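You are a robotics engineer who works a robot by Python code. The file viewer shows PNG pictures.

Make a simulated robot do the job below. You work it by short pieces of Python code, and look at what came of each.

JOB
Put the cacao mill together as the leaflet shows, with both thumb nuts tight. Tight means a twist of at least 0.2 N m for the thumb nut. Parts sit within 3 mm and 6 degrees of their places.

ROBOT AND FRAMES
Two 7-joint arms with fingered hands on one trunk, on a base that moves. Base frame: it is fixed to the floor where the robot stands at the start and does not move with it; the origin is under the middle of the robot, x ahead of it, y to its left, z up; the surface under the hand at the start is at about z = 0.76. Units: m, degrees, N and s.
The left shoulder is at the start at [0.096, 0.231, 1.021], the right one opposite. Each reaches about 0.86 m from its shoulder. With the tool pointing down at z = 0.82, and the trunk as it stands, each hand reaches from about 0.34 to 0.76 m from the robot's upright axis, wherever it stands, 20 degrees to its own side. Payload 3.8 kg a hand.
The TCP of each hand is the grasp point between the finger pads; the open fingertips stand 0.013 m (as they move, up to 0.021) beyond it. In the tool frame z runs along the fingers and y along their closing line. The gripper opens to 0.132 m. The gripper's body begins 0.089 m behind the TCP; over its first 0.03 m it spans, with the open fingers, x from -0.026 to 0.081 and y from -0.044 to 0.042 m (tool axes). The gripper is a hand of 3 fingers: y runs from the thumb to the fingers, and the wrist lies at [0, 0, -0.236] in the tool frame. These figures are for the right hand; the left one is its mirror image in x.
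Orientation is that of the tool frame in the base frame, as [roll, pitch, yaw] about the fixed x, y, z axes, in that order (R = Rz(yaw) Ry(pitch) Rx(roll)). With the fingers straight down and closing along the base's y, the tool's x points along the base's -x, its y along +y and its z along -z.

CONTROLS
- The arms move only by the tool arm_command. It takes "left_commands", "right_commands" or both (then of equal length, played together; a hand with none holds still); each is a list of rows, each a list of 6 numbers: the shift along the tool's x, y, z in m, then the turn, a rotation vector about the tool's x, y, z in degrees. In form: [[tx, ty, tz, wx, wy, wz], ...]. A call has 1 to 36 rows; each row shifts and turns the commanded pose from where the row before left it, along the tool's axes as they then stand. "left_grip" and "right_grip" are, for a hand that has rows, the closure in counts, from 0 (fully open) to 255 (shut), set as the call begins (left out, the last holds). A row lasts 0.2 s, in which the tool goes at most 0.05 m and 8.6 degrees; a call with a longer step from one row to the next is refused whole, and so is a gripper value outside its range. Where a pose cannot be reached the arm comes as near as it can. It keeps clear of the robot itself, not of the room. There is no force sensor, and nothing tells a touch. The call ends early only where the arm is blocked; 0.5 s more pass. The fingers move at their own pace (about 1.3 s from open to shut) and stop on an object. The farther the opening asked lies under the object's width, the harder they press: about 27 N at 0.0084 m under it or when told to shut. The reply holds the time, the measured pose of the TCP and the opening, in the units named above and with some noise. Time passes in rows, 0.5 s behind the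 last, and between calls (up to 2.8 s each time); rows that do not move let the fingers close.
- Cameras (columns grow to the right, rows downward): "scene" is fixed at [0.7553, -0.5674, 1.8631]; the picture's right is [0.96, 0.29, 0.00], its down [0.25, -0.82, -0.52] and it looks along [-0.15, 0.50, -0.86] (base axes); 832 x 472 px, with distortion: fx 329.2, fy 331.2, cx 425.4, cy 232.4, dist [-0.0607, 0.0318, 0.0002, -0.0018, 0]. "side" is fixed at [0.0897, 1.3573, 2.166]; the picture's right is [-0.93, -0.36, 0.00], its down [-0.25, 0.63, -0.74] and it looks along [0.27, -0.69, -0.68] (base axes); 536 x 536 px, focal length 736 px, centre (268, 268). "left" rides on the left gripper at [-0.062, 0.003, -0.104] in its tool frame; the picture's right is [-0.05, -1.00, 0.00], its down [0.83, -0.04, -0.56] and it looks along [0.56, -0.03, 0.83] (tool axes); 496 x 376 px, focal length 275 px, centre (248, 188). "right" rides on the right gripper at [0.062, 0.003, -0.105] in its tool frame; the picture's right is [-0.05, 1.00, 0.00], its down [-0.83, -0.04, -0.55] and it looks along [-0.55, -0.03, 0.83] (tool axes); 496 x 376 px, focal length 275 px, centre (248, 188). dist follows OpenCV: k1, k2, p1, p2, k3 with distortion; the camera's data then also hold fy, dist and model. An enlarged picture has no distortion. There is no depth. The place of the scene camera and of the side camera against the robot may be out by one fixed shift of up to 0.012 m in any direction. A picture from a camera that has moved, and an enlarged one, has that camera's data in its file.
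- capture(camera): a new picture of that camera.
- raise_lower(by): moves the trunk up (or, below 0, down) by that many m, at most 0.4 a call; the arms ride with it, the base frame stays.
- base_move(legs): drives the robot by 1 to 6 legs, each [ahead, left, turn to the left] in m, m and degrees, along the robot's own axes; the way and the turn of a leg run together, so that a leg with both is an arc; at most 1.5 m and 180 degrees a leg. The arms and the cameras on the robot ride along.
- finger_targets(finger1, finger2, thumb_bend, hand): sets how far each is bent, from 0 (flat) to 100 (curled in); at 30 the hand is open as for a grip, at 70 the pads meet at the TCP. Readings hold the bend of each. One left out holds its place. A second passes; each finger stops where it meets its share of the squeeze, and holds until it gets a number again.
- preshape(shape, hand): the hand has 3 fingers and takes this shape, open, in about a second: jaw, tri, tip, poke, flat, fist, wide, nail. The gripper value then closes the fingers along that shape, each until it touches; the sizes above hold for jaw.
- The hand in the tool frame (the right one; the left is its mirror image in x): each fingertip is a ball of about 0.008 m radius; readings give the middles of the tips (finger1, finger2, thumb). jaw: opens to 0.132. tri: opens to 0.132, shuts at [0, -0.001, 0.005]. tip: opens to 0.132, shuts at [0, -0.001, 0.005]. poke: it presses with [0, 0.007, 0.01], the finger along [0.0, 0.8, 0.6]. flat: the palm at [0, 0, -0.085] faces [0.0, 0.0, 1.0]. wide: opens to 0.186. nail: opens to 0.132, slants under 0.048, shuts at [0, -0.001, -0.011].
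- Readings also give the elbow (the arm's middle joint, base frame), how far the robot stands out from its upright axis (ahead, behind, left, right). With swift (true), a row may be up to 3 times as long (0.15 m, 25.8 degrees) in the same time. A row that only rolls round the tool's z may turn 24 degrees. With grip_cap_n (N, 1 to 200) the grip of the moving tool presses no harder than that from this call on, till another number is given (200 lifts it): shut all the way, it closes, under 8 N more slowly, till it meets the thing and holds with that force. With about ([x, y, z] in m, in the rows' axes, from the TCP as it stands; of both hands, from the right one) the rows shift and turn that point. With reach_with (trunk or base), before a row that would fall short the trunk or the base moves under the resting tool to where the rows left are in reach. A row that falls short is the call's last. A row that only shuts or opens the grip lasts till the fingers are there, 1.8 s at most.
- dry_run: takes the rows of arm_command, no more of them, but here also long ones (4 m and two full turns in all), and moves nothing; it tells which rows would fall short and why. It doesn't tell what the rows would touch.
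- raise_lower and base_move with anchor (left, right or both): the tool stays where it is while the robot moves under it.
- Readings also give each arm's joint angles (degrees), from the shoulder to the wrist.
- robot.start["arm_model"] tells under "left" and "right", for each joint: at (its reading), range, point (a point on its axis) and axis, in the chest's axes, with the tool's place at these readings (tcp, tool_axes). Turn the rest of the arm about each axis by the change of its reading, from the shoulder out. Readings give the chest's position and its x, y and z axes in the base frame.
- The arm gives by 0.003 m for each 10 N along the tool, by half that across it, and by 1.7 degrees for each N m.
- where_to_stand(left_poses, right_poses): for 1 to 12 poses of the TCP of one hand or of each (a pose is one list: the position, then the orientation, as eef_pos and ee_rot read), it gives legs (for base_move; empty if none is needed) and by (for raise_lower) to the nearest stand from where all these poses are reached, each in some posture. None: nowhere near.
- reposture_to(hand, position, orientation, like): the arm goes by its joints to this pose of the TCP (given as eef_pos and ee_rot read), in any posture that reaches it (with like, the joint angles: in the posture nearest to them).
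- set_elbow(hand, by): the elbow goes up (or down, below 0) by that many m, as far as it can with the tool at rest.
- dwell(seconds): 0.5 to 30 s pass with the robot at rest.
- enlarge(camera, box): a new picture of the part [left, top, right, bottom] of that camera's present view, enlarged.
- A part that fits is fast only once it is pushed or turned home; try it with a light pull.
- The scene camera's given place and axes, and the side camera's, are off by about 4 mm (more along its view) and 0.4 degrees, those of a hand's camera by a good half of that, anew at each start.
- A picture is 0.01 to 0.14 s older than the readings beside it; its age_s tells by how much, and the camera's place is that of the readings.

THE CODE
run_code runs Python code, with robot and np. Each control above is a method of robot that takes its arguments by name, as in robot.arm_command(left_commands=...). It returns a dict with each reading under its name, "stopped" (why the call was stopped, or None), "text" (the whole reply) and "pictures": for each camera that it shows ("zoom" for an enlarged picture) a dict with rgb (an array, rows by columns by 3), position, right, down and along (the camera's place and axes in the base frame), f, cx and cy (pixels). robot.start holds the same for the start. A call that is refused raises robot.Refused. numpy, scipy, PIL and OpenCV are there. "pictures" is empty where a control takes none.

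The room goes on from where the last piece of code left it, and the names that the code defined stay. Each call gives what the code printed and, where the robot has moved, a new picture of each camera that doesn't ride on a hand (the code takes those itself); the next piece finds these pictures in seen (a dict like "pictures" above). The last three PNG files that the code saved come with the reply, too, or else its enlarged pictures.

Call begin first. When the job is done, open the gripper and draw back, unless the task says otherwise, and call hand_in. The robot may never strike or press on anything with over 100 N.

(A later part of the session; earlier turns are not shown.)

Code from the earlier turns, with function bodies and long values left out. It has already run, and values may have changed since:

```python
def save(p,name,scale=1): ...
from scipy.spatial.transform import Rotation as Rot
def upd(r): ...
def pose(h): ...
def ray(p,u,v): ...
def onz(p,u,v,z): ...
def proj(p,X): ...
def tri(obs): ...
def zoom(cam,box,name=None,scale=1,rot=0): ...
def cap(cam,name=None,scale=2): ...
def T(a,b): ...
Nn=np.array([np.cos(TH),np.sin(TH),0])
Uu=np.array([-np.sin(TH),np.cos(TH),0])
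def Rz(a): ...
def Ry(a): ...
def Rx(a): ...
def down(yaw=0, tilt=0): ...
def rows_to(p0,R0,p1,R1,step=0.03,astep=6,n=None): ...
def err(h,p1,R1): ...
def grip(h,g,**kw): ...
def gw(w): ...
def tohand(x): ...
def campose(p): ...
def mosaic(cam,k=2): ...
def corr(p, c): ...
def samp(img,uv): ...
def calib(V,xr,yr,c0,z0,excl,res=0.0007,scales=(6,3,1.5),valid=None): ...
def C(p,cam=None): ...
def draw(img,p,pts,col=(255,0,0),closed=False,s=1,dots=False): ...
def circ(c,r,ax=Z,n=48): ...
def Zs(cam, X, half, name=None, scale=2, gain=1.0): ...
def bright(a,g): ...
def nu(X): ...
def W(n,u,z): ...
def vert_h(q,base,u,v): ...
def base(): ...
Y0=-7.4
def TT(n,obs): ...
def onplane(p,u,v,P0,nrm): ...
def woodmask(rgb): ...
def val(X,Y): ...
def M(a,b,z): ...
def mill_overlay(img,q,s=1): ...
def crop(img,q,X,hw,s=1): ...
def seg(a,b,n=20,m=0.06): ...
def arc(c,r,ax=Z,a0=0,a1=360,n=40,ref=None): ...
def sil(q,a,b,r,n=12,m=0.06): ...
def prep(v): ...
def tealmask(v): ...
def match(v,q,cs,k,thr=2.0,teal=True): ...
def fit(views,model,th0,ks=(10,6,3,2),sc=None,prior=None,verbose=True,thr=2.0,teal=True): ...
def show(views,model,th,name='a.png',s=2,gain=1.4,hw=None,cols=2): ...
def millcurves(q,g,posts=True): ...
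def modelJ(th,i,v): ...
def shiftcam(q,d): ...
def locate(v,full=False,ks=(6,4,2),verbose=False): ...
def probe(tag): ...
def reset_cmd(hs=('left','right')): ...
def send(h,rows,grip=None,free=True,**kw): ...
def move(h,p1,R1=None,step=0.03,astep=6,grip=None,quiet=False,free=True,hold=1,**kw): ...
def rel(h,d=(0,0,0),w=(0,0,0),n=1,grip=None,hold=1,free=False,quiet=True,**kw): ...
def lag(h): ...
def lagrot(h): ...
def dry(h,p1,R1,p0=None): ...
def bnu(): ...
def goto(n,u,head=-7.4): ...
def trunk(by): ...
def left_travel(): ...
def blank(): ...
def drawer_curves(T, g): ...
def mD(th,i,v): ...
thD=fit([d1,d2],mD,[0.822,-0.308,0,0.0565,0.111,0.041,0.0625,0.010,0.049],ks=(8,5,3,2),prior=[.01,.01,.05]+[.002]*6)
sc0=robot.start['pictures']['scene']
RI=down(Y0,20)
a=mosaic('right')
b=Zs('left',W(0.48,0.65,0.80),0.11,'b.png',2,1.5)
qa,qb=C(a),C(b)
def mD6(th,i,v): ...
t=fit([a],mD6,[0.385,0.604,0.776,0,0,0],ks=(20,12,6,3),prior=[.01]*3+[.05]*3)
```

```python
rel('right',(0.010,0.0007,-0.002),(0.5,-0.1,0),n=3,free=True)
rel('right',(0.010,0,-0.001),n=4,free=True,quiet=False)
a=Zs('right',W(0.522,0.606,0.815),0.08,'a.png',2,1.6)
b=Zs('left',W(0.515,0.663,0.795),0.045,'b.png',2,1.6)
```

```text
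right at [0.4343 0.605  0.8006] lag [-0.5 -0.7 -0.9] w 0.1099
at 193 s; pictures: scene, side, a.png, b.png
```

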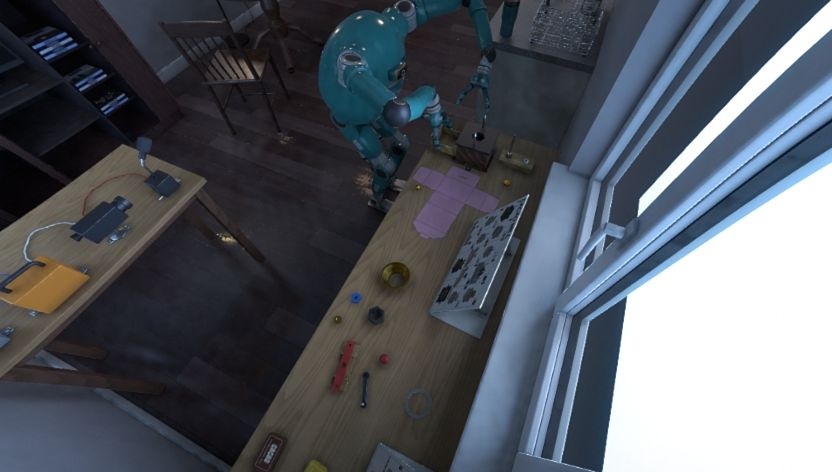

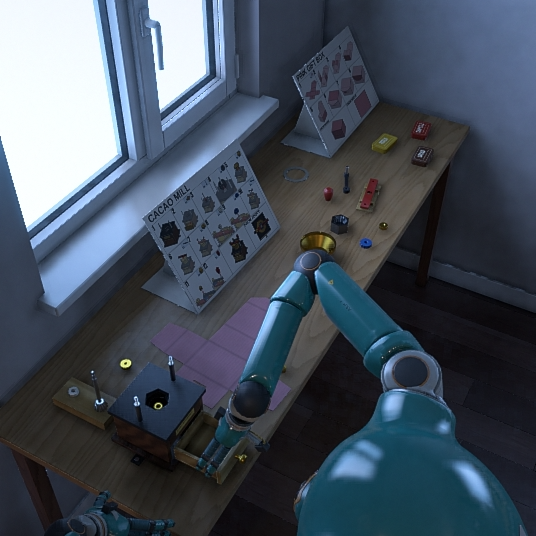

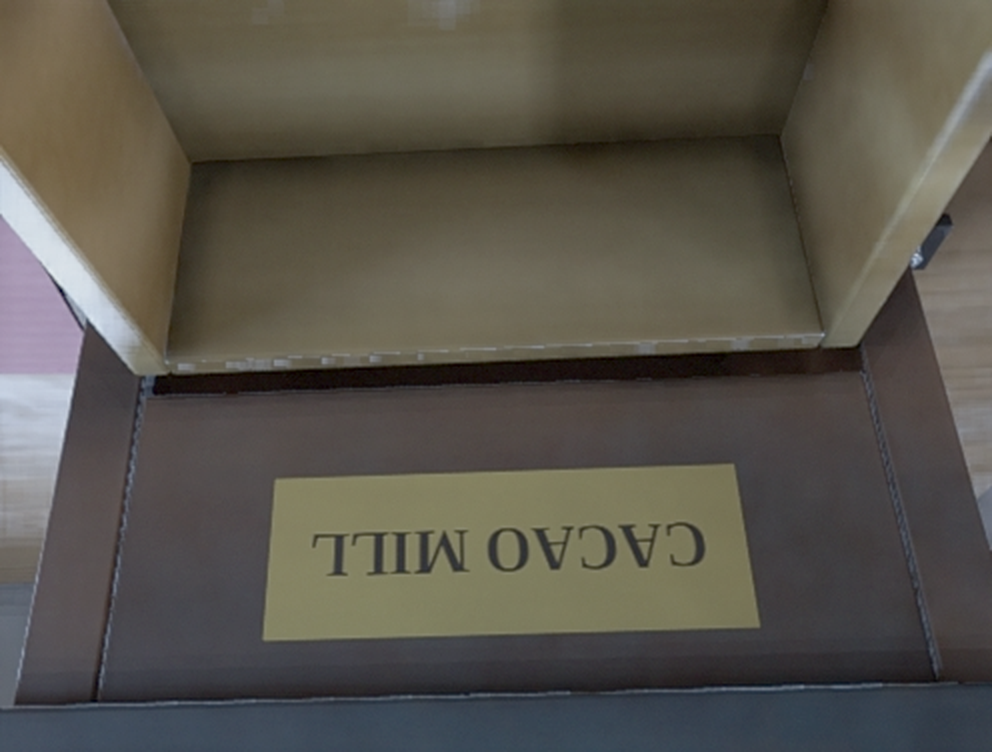

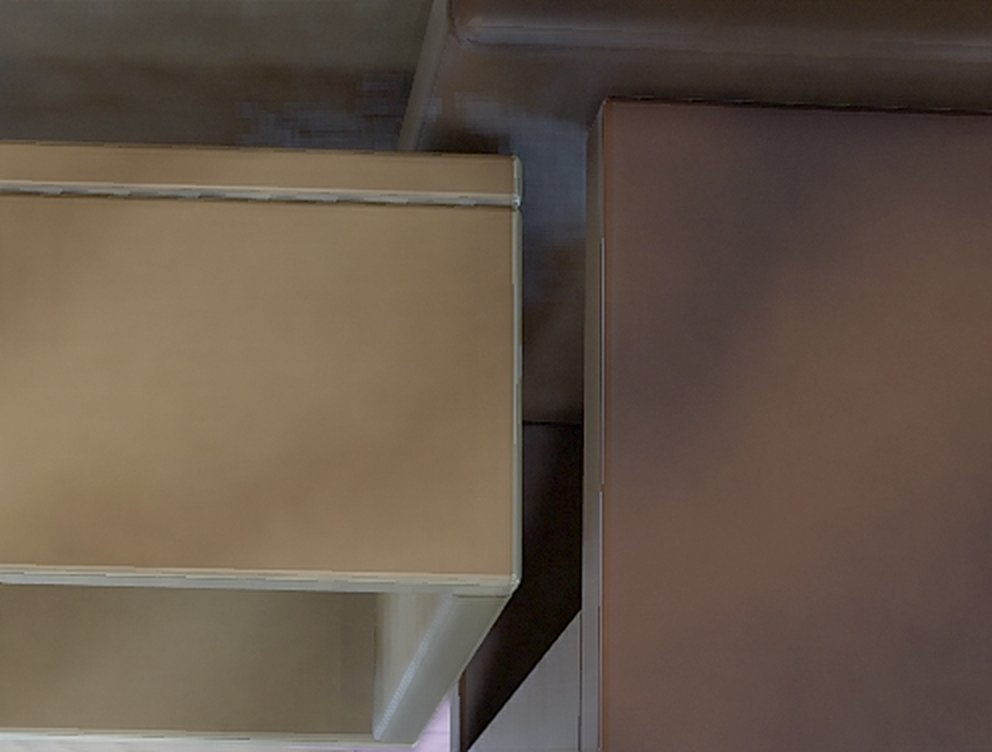

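```python
rel('right',(0.002,0.0005,0),n=2,quiet=False)
for i in range(4):
    rel('right',(0.003,0,0),n=3,quiet=False)
    if lag('right')[0]<-2.6: break
a=Zs('right',W(0.522,0.606,0.815),0.08,'a.png',1.5,1.6)
b=Zs('left',W(0.49,0.663,0.795),0.08,'b.png',1.5,1.6)
```

```text
right at [0.4363 0.605  0.801 ] lag [-0.5 -1.2 -0.5] w 0.1099
right at [0.44   0.6055 0.8008] lag [ 0.1 -0.7 -0.7] w 0.1099
right at [0.4414 0.6061 0.8024] lag [-1.4 -0.1  0.9] w 0.1099
right at [0.4453 0.6058 0.8023] lag [-0.6 -0.4  0.8] w 0.1099
right at [0.4481 0.6071 0.8009] lag [-0.7  0.9 -0.6] w 0.1099
at 198 s; pictures: scene, side, a.png, b.png
```

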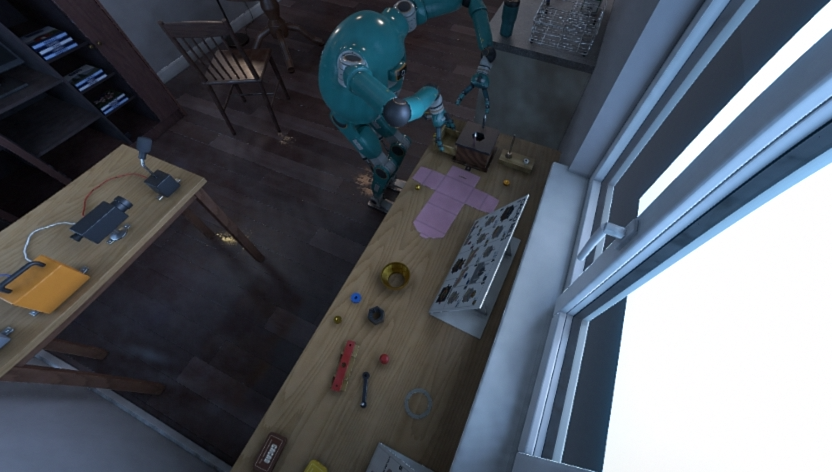

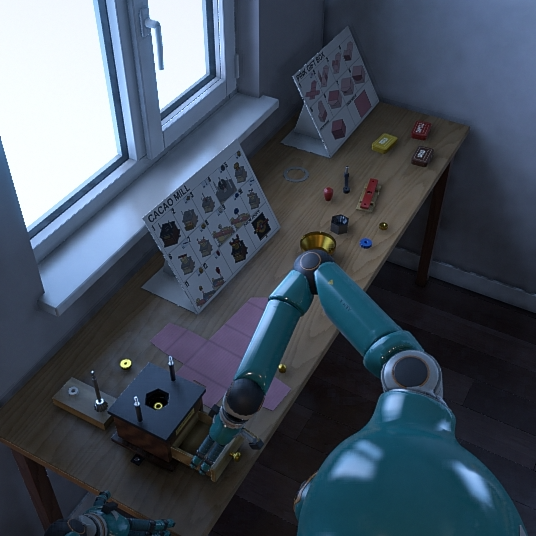

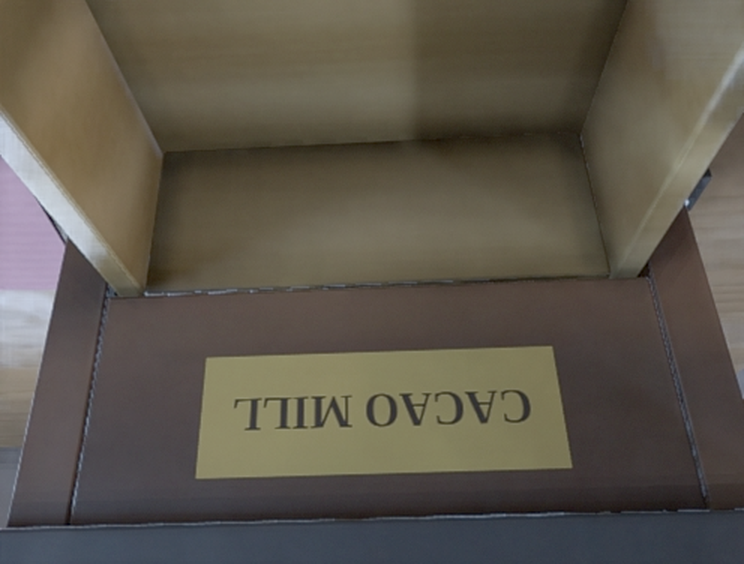

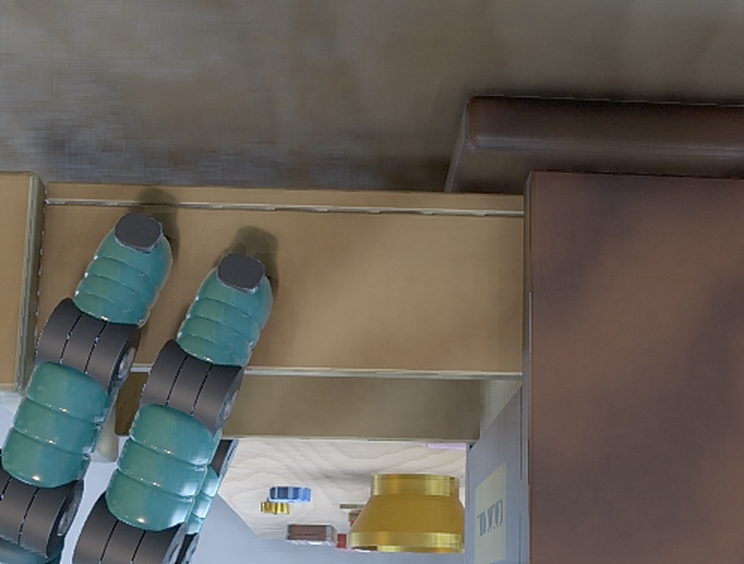

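```python
for i in range(6):
    rel('right',(0.0078,0,-0.0002),n=3,quiet=False)
    if lag('right')[0]<-3: break
b=Zs('left',W(0.49,0.663,0.795),0.08,'a.png',1.5,1.6)
r=grip('right',0); r=rel('right',hold=2)
b=Zs('left',W(0.49,0.663,0.795),0.08,'b.png',1.5,1.6)
```

```text
right at [0.4554 0.6055 0.7998] lag [-1.2 -0.7 -1.5] w 0.1099
right at [0.4648 0.606  0.8023] lag [ 0.4 -0.2  1.2] w 0.1099
right at [0.4709 0.6061 0.801 ] lag [-1.4 -0.1  0.1] w 0.1099
right at [0.4786 0.6058 0.8015] lag [-1.5 -0.4  0.8] w 0.1099
right at [0.4868 0.6059 0.8004] lag [-1.  -0.3 -0.1] w 0.1095
right at [0.4952 0.6055 0.8001] lag [-0.4 -0.7 -0.2] w 0.1089
at 206 s; pictures: scene, side, a.png, b.png
```

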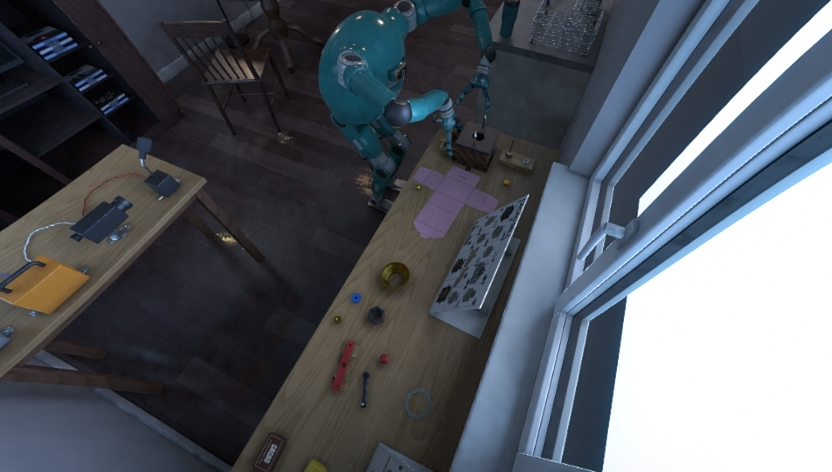

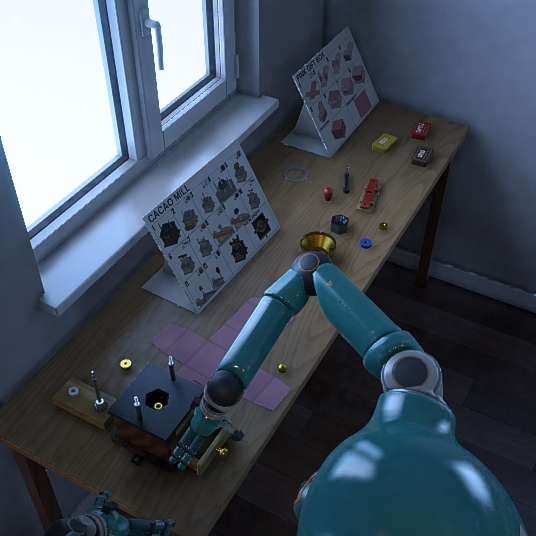

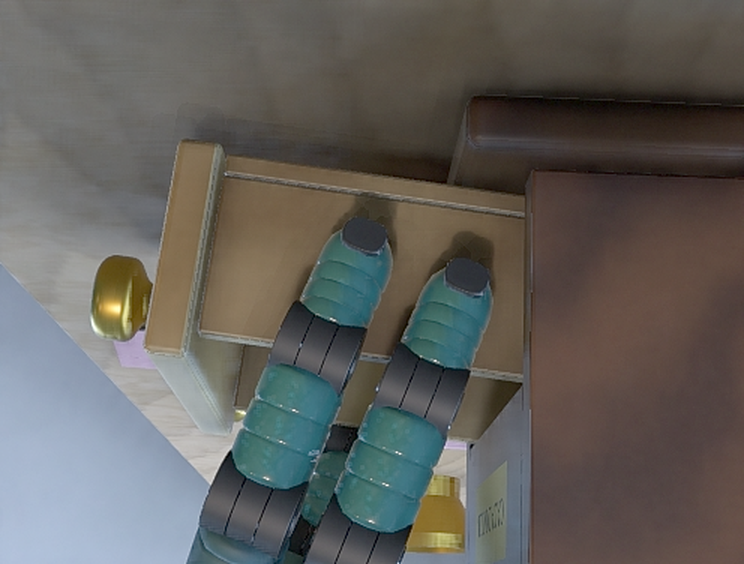

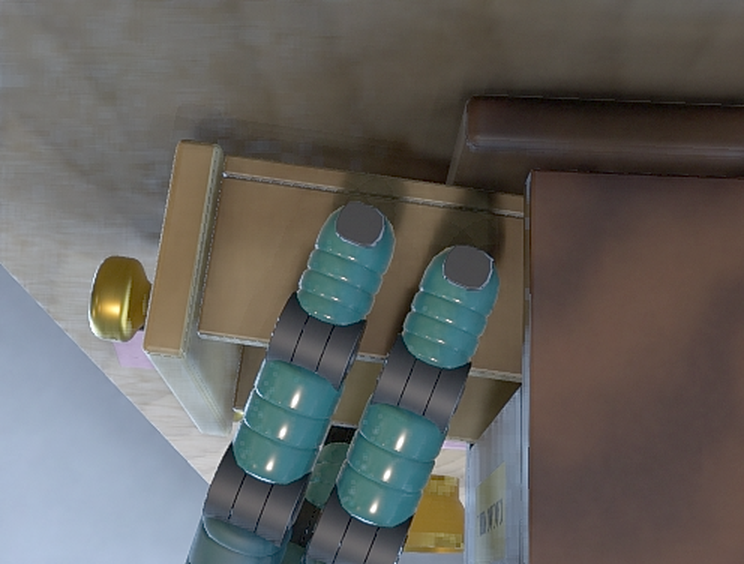

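```python
move('right',W(0.47,0.606,0.87),RI,step=0.015)
move('right',W(0.46,0.606,1.02),down(Y0,5))
move('right',W(0.61,0.606,1.02),down(Y0,-15),hold=3)
a=Zs('right',M(0,0,0.85),0.04,'a.png',1.5,2.2)
move('right',W(0.66,0.606,1.02),down(Y0,-30),hold=3)
a=Zs('right',M(0,0,0.86),0.04,'b.png',1.5,2.2)
a2=Zs('right',M(-0.04,0,0.83),0.15,'c.png',1.5,1.5)
```

```text
right at [0.471  0.6058 0.8712] err [ 1.  -0.2  1.2] [ 0.2 -0.  -0.2] J [114, 63, -89, 127, 72, -75, 3] w 0.132
right at [0.4586 0.6042 1.0191] err [-1.4 -1.8 -0.9] [-0.   0.1  0.1] J [129, 65, -79, 111, 108, -90, -15] w 0.132
right at [0.6099 0.6066 1.0213] err [-0.1  0.6  1.3] [0.1 0.1 0.3] J [125, 30, -83, 28, 109, -113, -62] w 0.132
  off the aim by [-46.9  -1.3   1.3] [ -1.8 -13.8  -0.1] ['right hand out of reach, approached as far as the arm can: row 1 (row 1: joint 6 at its end (1 is at the shoulder); short by 0.013 m and 4.0 degrees)']
right at [0.6131 0.6047 1.0213] err [-46.9  -1.3   1.3] [ -0.  -13.9  -0.1] J [126, 23, -84, 13, 107, -116, -70] w 0.132
at 212 s; pictures: scene, side, a.png, b.png, c.png
```

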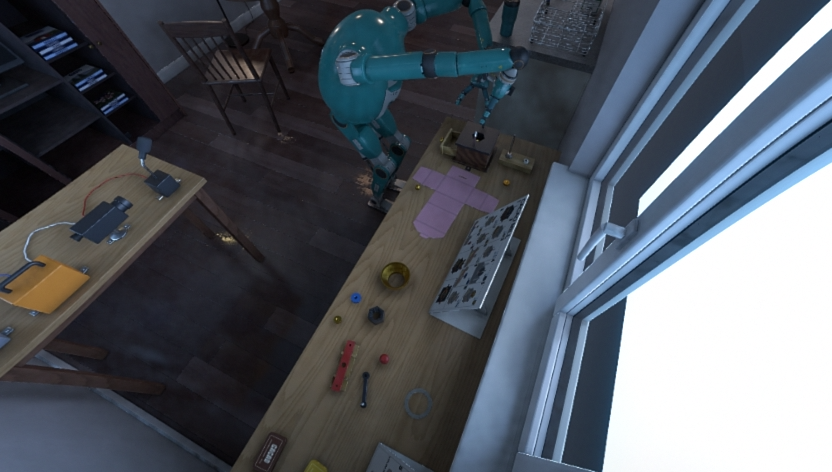

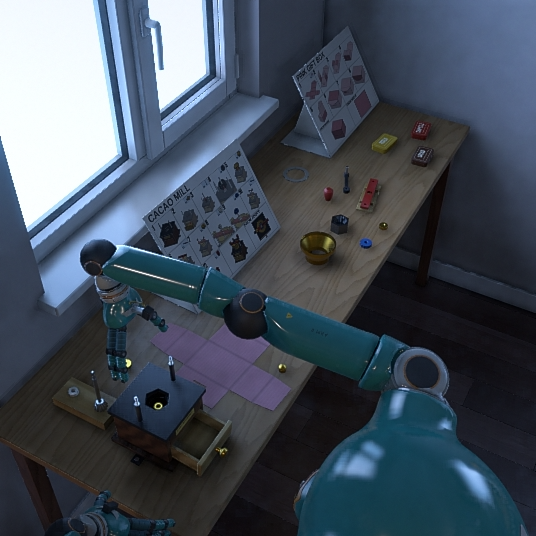

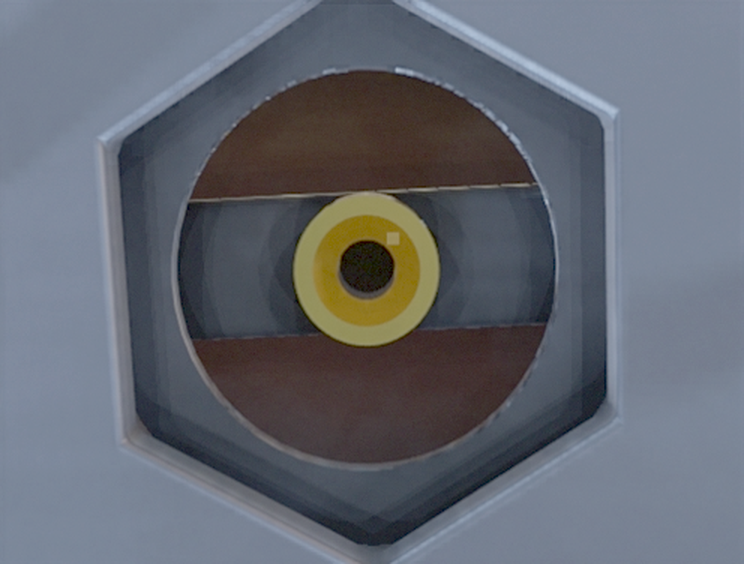

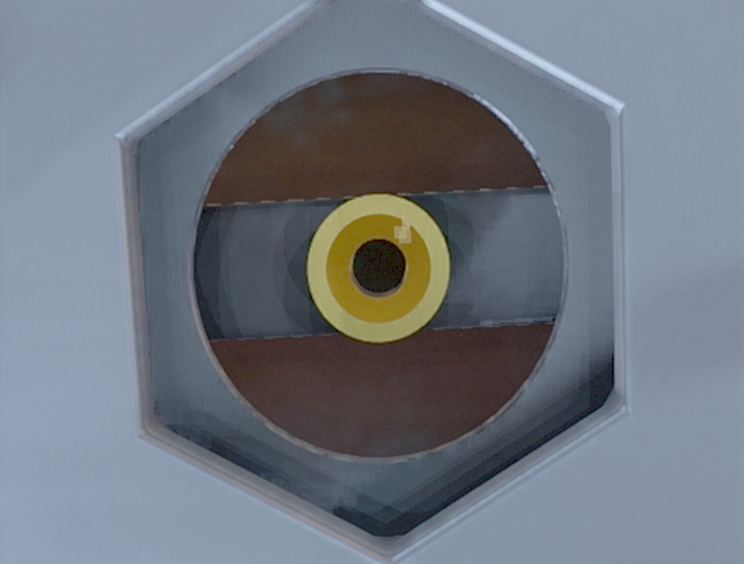

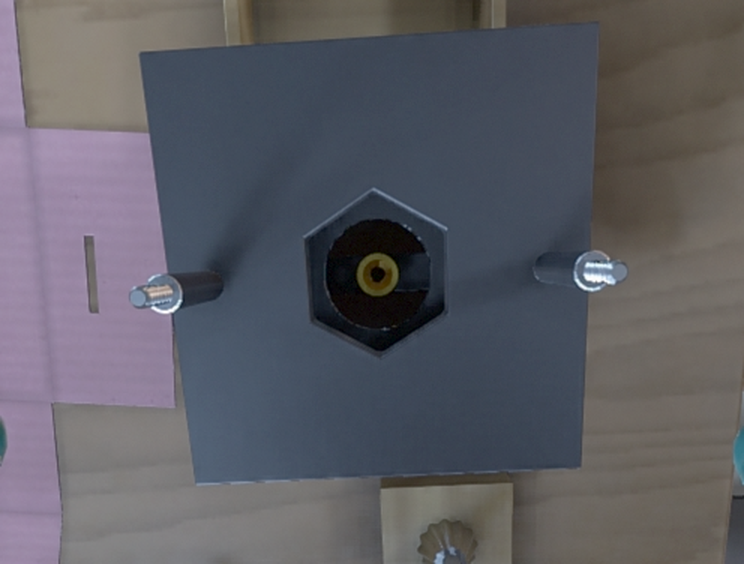

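```python
qb=C(b)
for n,u,v,uu in [('front bottom',226,156,.663),('front top',199,334,.663),('top at mill',523,378,.663),('bottom at mill',526,197,.663),('wall bottom',531,172,.676)]:
    print(n,nu(onplane(qb,u/1.5,v/1.5,Uu*uu,Uu)))
move('right',W(0.50,0.606,1.02),down(Y0,0))
move('right',W(0.42,0.606,0.95),down(Y0,10))
move('right',W(0.44,0.606,0.845),down(Y0,35),step=0.02,hold=3)
a=Zs('right',W(0.53,0.606,0.80),0.085,'a.png',2,2.0)
```

```text
front bottom [0.457  0.663  0.7679]
front top [0.4534 0.663  0.8079]
top at mill [0.5228 0.663  0.8149]
bottom at mill [0.5231 0.663  0.7746]
wall bottom [0.5224 0.676  0.7732]
right at [0.4997 0.606  1.0194] err [-0.3  0.  -0.6] [-0.3  0.1 -0.3] J [123, 59, -76, 96, 108, -95, -23] w 0.132
right at [0.4186 0.6071 0.946 ] err [-1.4  1.1 -4. ] [ 0.1 -0.   0. ] J [117, 65, -77, 127, 94, -84, -1] w 0.132
right at [0.4399 0.6049 0.8465] err [-0.1 -1.1  1.5] [-0.1 -0.   0. ] J [105, 58, -91, 141, 43, -86, 22] w 0.132
at 217 s; pictures: scene, side, a.png
```

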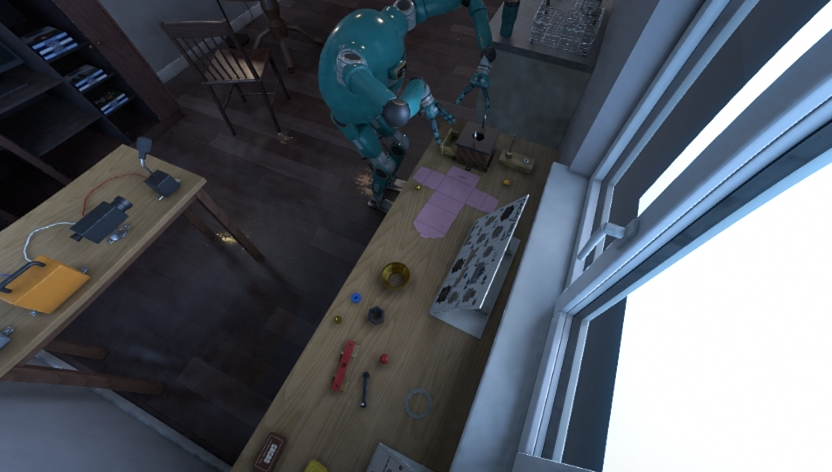

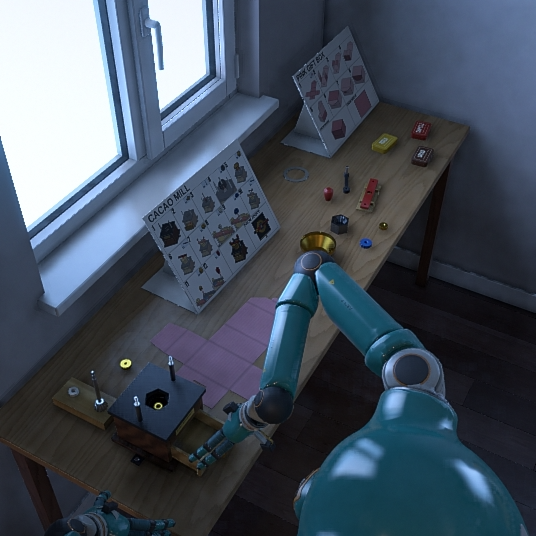

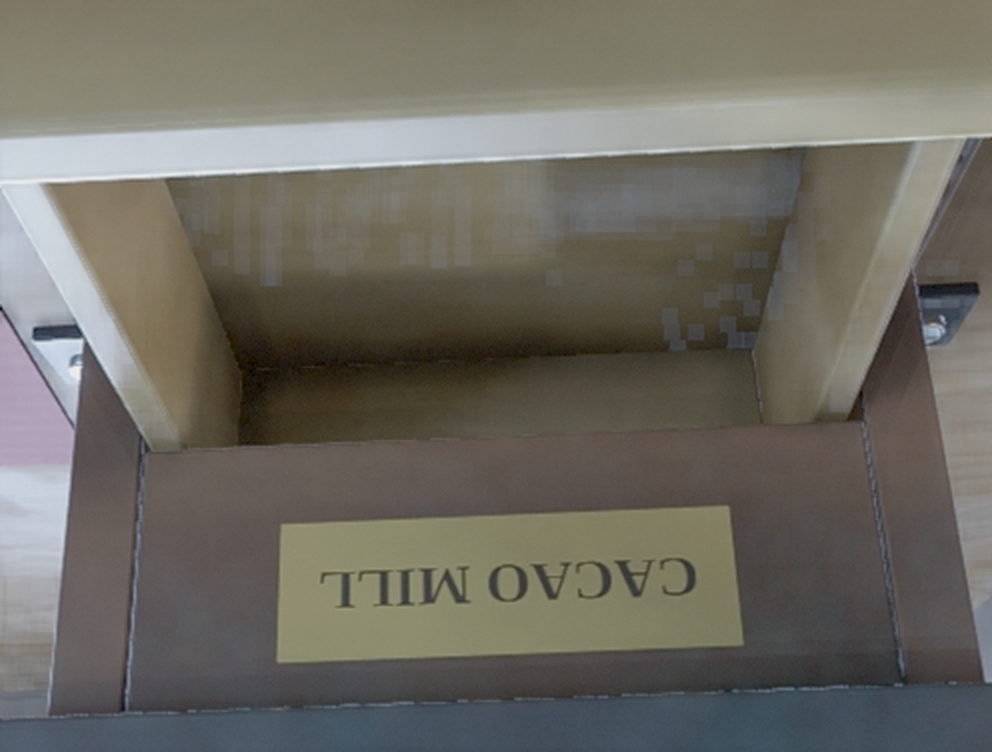

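```python
move('right',W(0.46,0.606,0.87),down(Y0,13),step=0.02)
move('right',W(0.482,0.606,0.83),down(Y0,13),step=0.01)
move('right',W(0.482,0.6055,0.794),down(Y0,13),step=0.008)
r=grip('right',255,grip_cap_n=27); r=rel('right',hold=3,quiet=False)
b=Zs('left',W(0.49,0.663,0.795),0.08,'a.png',1.5,1.6)
rel('right',(0.002,0,0.0038),(0,5.8,0),n=6,quiet=False)
b=Zs('left',W(0.49,0.663,0.795),0.08,'b.png',1.5,1.6)
```

```text
right at [0.4614 0.6062 0.8702] err [1.4 0.2 0.2] [-0.   0.2  0.3] J [110, 61, -84, 123, 79, -77, -2] w 0.132
right at [0.4843 0.6069 0.8296] err [ 2.3  0.9 -0.4] [-0.1  0.1  0.2] J [107, 59, -87, 117, 75, -73, -4] w 0.132
right at [0.4825 0.6063 0.7934] err [ 0.5  0.8 -0.6] [-0.   0.1  0.2] J [103, 57, -89, 116, 70, -71, -3] w 0.132
right at [0.4826 0.6063 0.7934] lag [ 0.5  0.7 -0.5] w 0.1087
right at [0.4849 0.6059 0.798 ] lag [0.8 0.2 0.3] w 0.1086
at 225 s; pictures: scene, side, a.png, b.png
```

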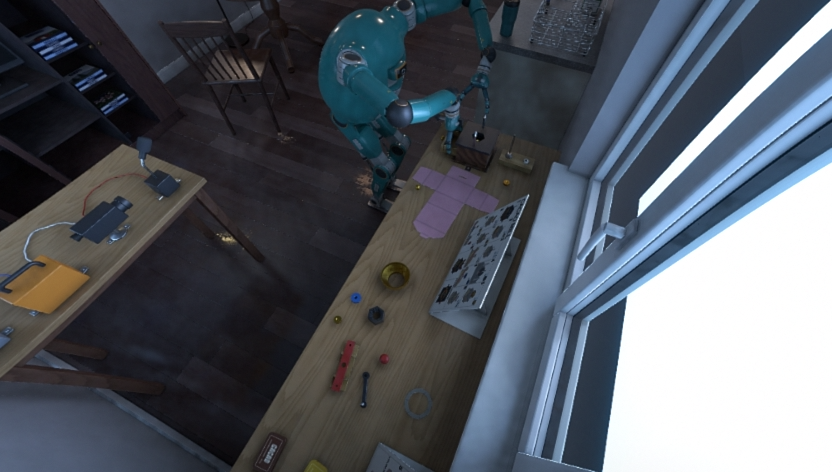

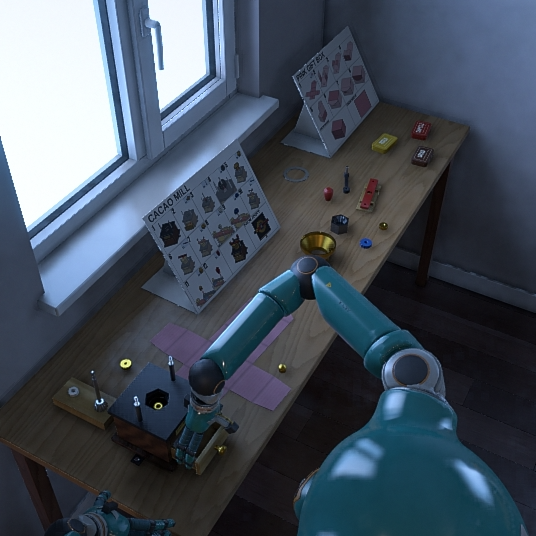

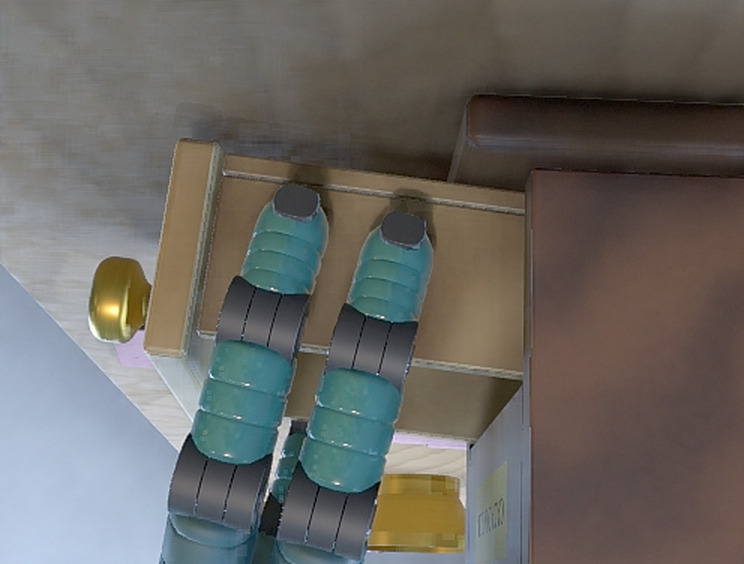

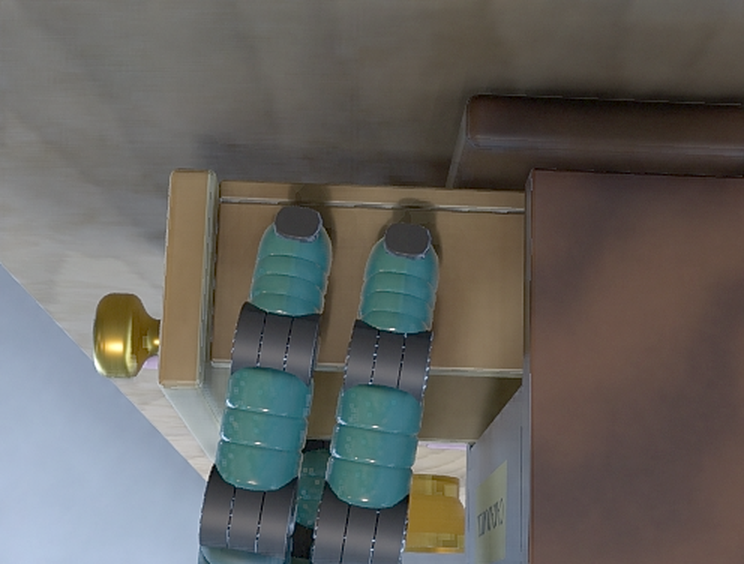

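```python
ims=[]
for i in range(4):
    rel('right',(0.003,0,0),n=2,quiet=False)
    b=Zs('left',W(0.49,0.663,0.795),0.08); ims.append(bright(b['rgb'],1.5))
    if lag('right')[0]<-3: break
while len(ims)<4: ims.append(ims[-1])
save(np.vstack([np.hstack(ims[:2]),np.hstack(ims[2:])]),'a.png')
```

```text
right at [0.4866 0.6057 0.7979] lag [-0.5  0.1  0.2] w 0.1086
right at [0.4887 0.605  0.798 ] lag [-1.5 -0.7  0.3] w 0.1086
right at [0.493  0.6052 0.7976] lag [-0.2 -0.4 -0.1] w 0.1086
right at [0.4961 0.6052 0.798 ] lag [-0.  -0.4  0.3] w 0.1086
at 228 s; pictures: scene, side, a.png
```

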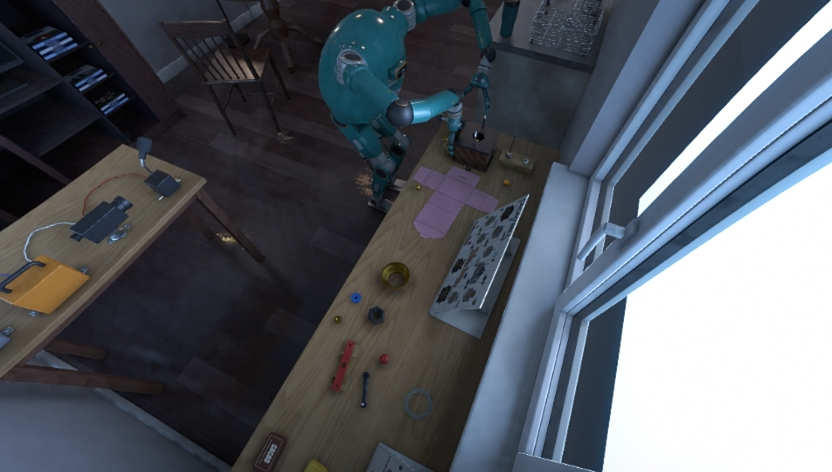

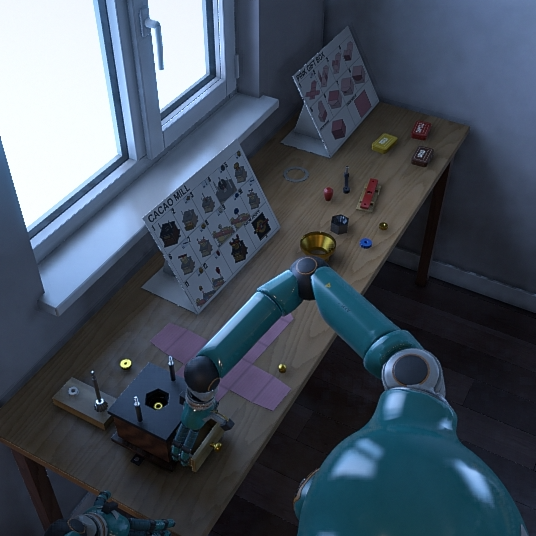

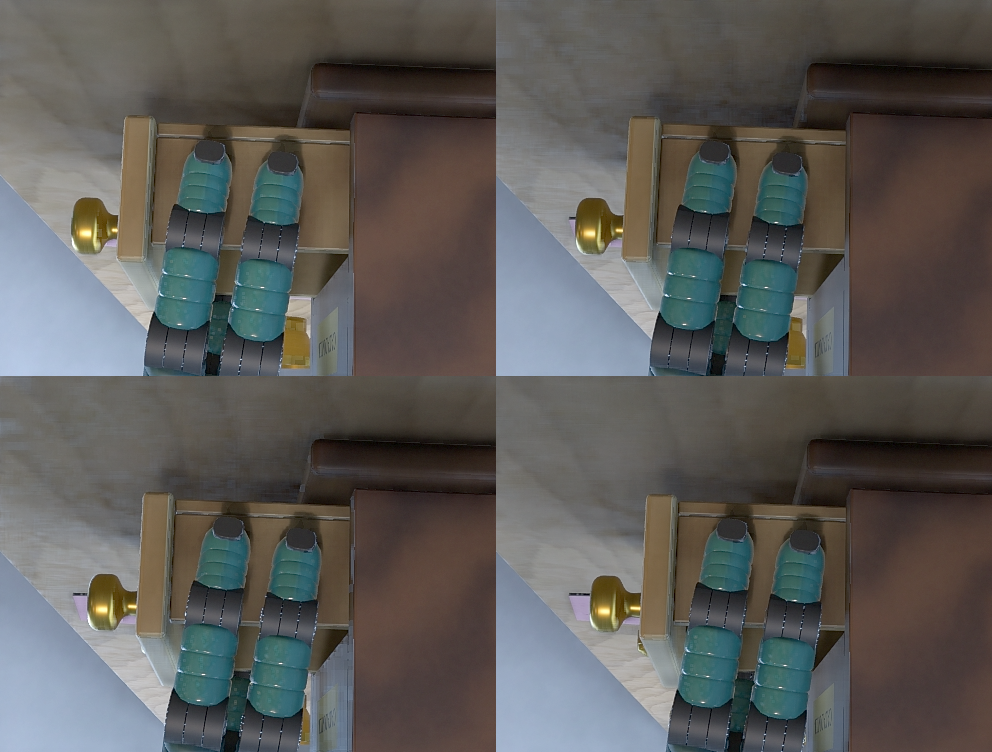

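```python
rel('right',(0.002,0,-0.001),n=2,quiet=False)
r=grip('right',0); r=rel('right',hold=2)
move('right',W(0.48,0.606,0.85),step=0.015)
move('right',W(0.42,0.606,0.87),down(Y0,25),step=0.02)
b=Zs('left',W(0.49,0.663,0.795),0.08,'a.png',2,1.6)
a=Zs('right',W(0.47,0.606,0.795),0.08,'b.png',1.5,1.6)
```

```text
right at [0.4974 0.6064 0.7974] lag [-0.7  0.8  0.7] w 0.1086
right at [0.4791 0.6054 0.8511] err [-0.9 -0.6  1.1] [-0.1 -0.4  0. ] J [109, 59, -85, 114, 84, -76, -10] w 0.1312
right at [0.4196 0.6082 0.8707] err [-0.4  2.2  0.7] [ 0.4 -0.5  0.2] J [111, 62, -88, 140, 62, -82, 17] w 0.1312
at 233 s; pictures: scene, side, a.png, b.png
```

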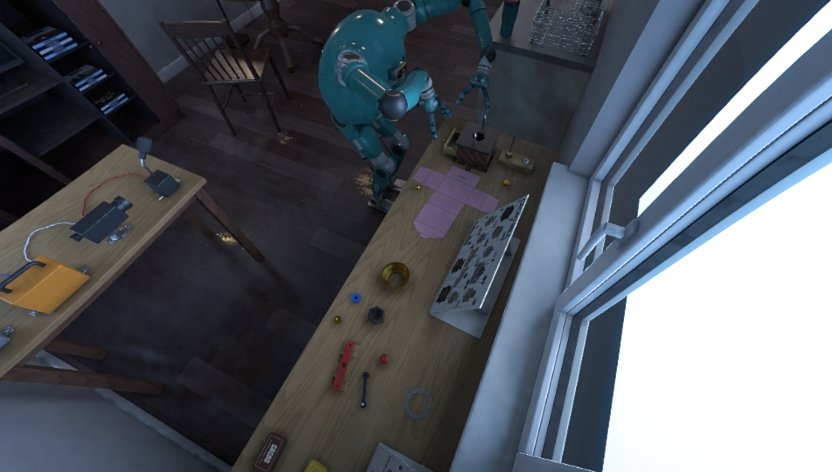

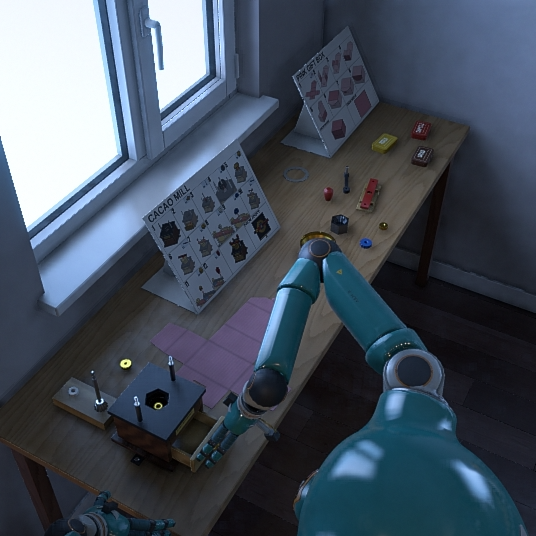

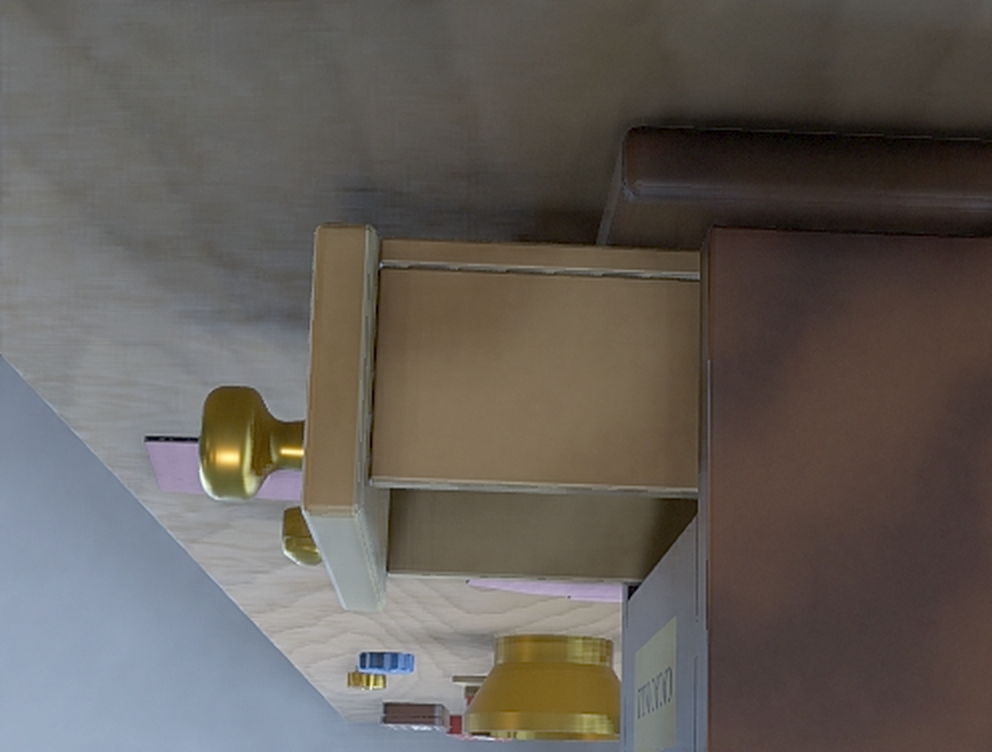

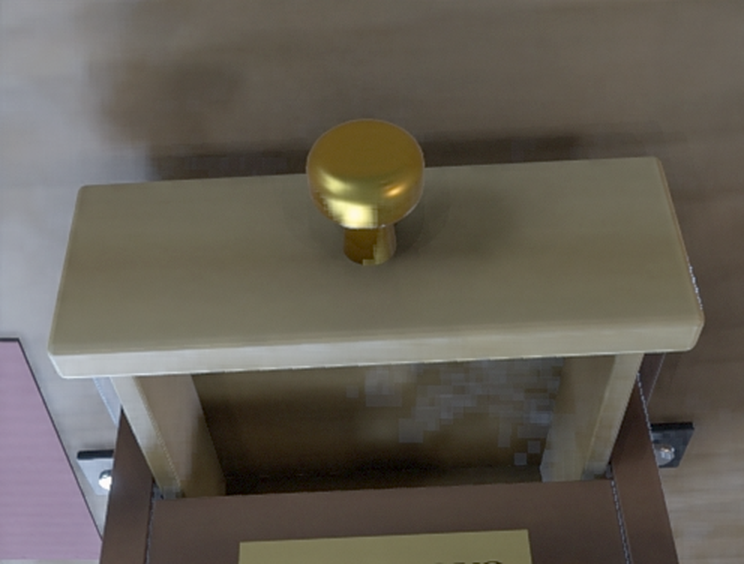

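```python
qb=C(b); kf=nu(onplane(qb,198/2,442/2,Uu*0.606,Uu)); pin=nu(onplane(qb,379/2,240/2,Uu*0.663,Uu)); print(kf,pin)
move('right',W(0.40,0.602,0.84),down(Y0,25),grip=255,hold=8,grip_cap_n=200)
move('right',W(kf[0]-0.028,0.602,kf[2]-0.002),down(Y0,25),step=0.01)
ims=[]
tot=0.5227-pin[0]+0.008
for i in range(6):
    rel('right',((tot-0.006)/6,0,0),n=3,quiet=False)
    b=Zs('left',W(0.49,0.663,0.795),0.08); ims.append(bright(b['rgb'],1.5))
    if lag('right')[0]<-3: break
while len(ims)<6: ims.append(ims[-1])
save(np.vstack([np.hstack(ims[:3]),np.hstack(ims[3:])]),'a.png')
```

```text
[0.4342 0.606  0.796 ] [0.47   0.663  0.7728]
right at [0.4004 0.6021 0.8401] err [0.4 0.1 0.1] [0.1 0.  0.1] J [107, 60, -90, 143, 56, -83, 21] w 0.079
right at [0.4055 0.6025 0.7941] err [-0.7  0.5  0.1] [0.1 0.  0.1] J [101, 58, -94, 139, 47, -81, 21] w 0.0266
right at [0.4151 0.6033 0.7944] lag [-0.1  1.2  0.4] w 0.0
right at [0.4249 0.603  0.7939] lag [ 0.6  0.9 -0.1] w 0.0
right at [0.4334 0.6026 0.7944] lag [0.  0.5 0.4] w 0.0
right at [0.4444 0.6032 0.7934] lag [ 1.9  1.1 -0.6] w 0.0
right at [0.4522 0.6006 0.7944] lag [ 0.6 -1.5  0.4] w 0.0
right at [0.4621 0.6012 0.7934] lag [ 1.4 -0.9 -0.6] w 0.0
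at 244 s; pictures: scene, side, a.png
```

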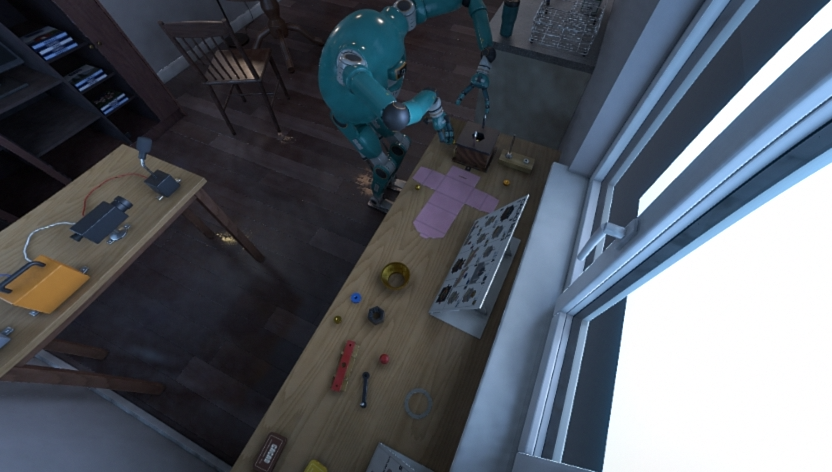

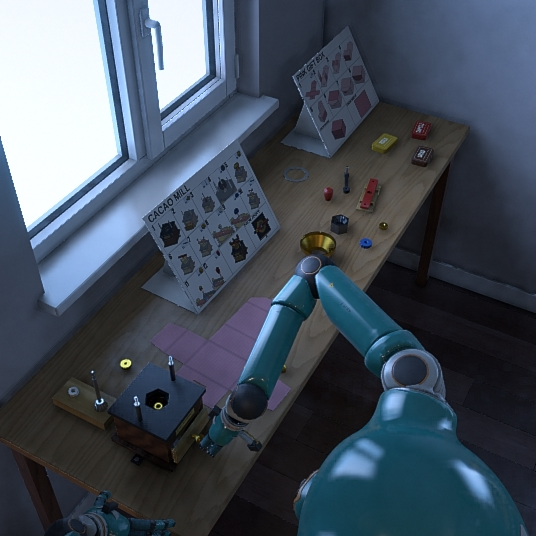

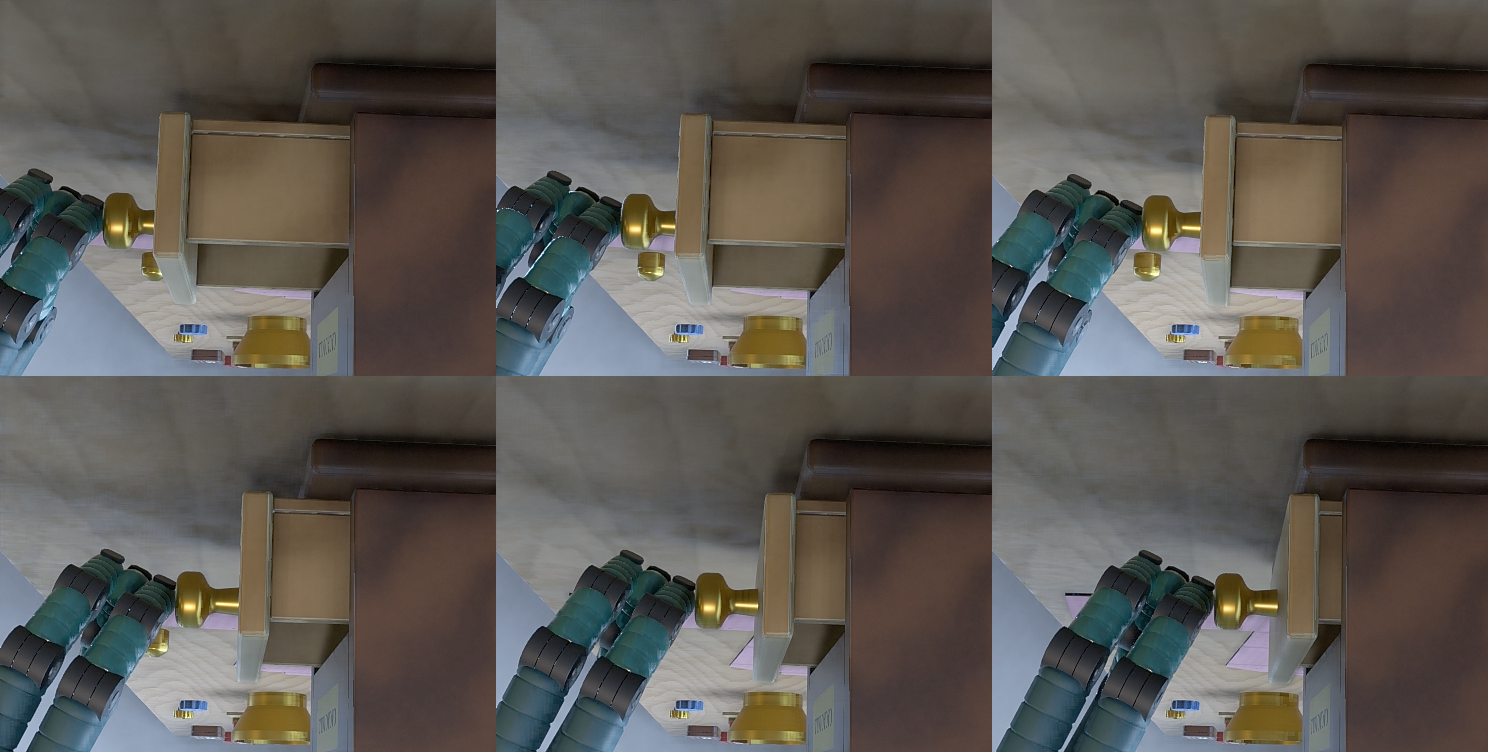

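```python
ims=[]
for d in [0.006,0.002,0.002,0.0015]:
    rel('right',(d,0,0),n=3,quiet=False)
    b=Zs('left',W(0.51,0.663,0.795),0.05); ims.append(bright(b['rgb'],1.5))
    if lag('right')[0]<-2.5: break
rel('right',(-0.02,0,0),n=3); b=Zs('left',W(0.51,0.663,0.795),0.05); ims.append(bright(b['rgb'],1.5))
while len(ims)<6: ims.append(ims[-1])
save(np.vstack([np.hstack(ims[:3]),np.hstack(ims[3:])]),'a.png')
```

```text
right at [0.4675 0.6017 0.793 ] lag [ 0.8 -0.4 -1. ] w 0.0
right at [0.468  0.6021 0.793 ] lag [-0.8 -0.  -1. ] w 0.0
right at [0.4689 0.6018 0.7934] lag [-1.8 -0.3 -0.6] w 0.0
right at [0.4692 0.6021 0.793 ] lag [-3.1  0.  -1. ] w 0.0
at 248 s; pictures: scene, side, a.png
```

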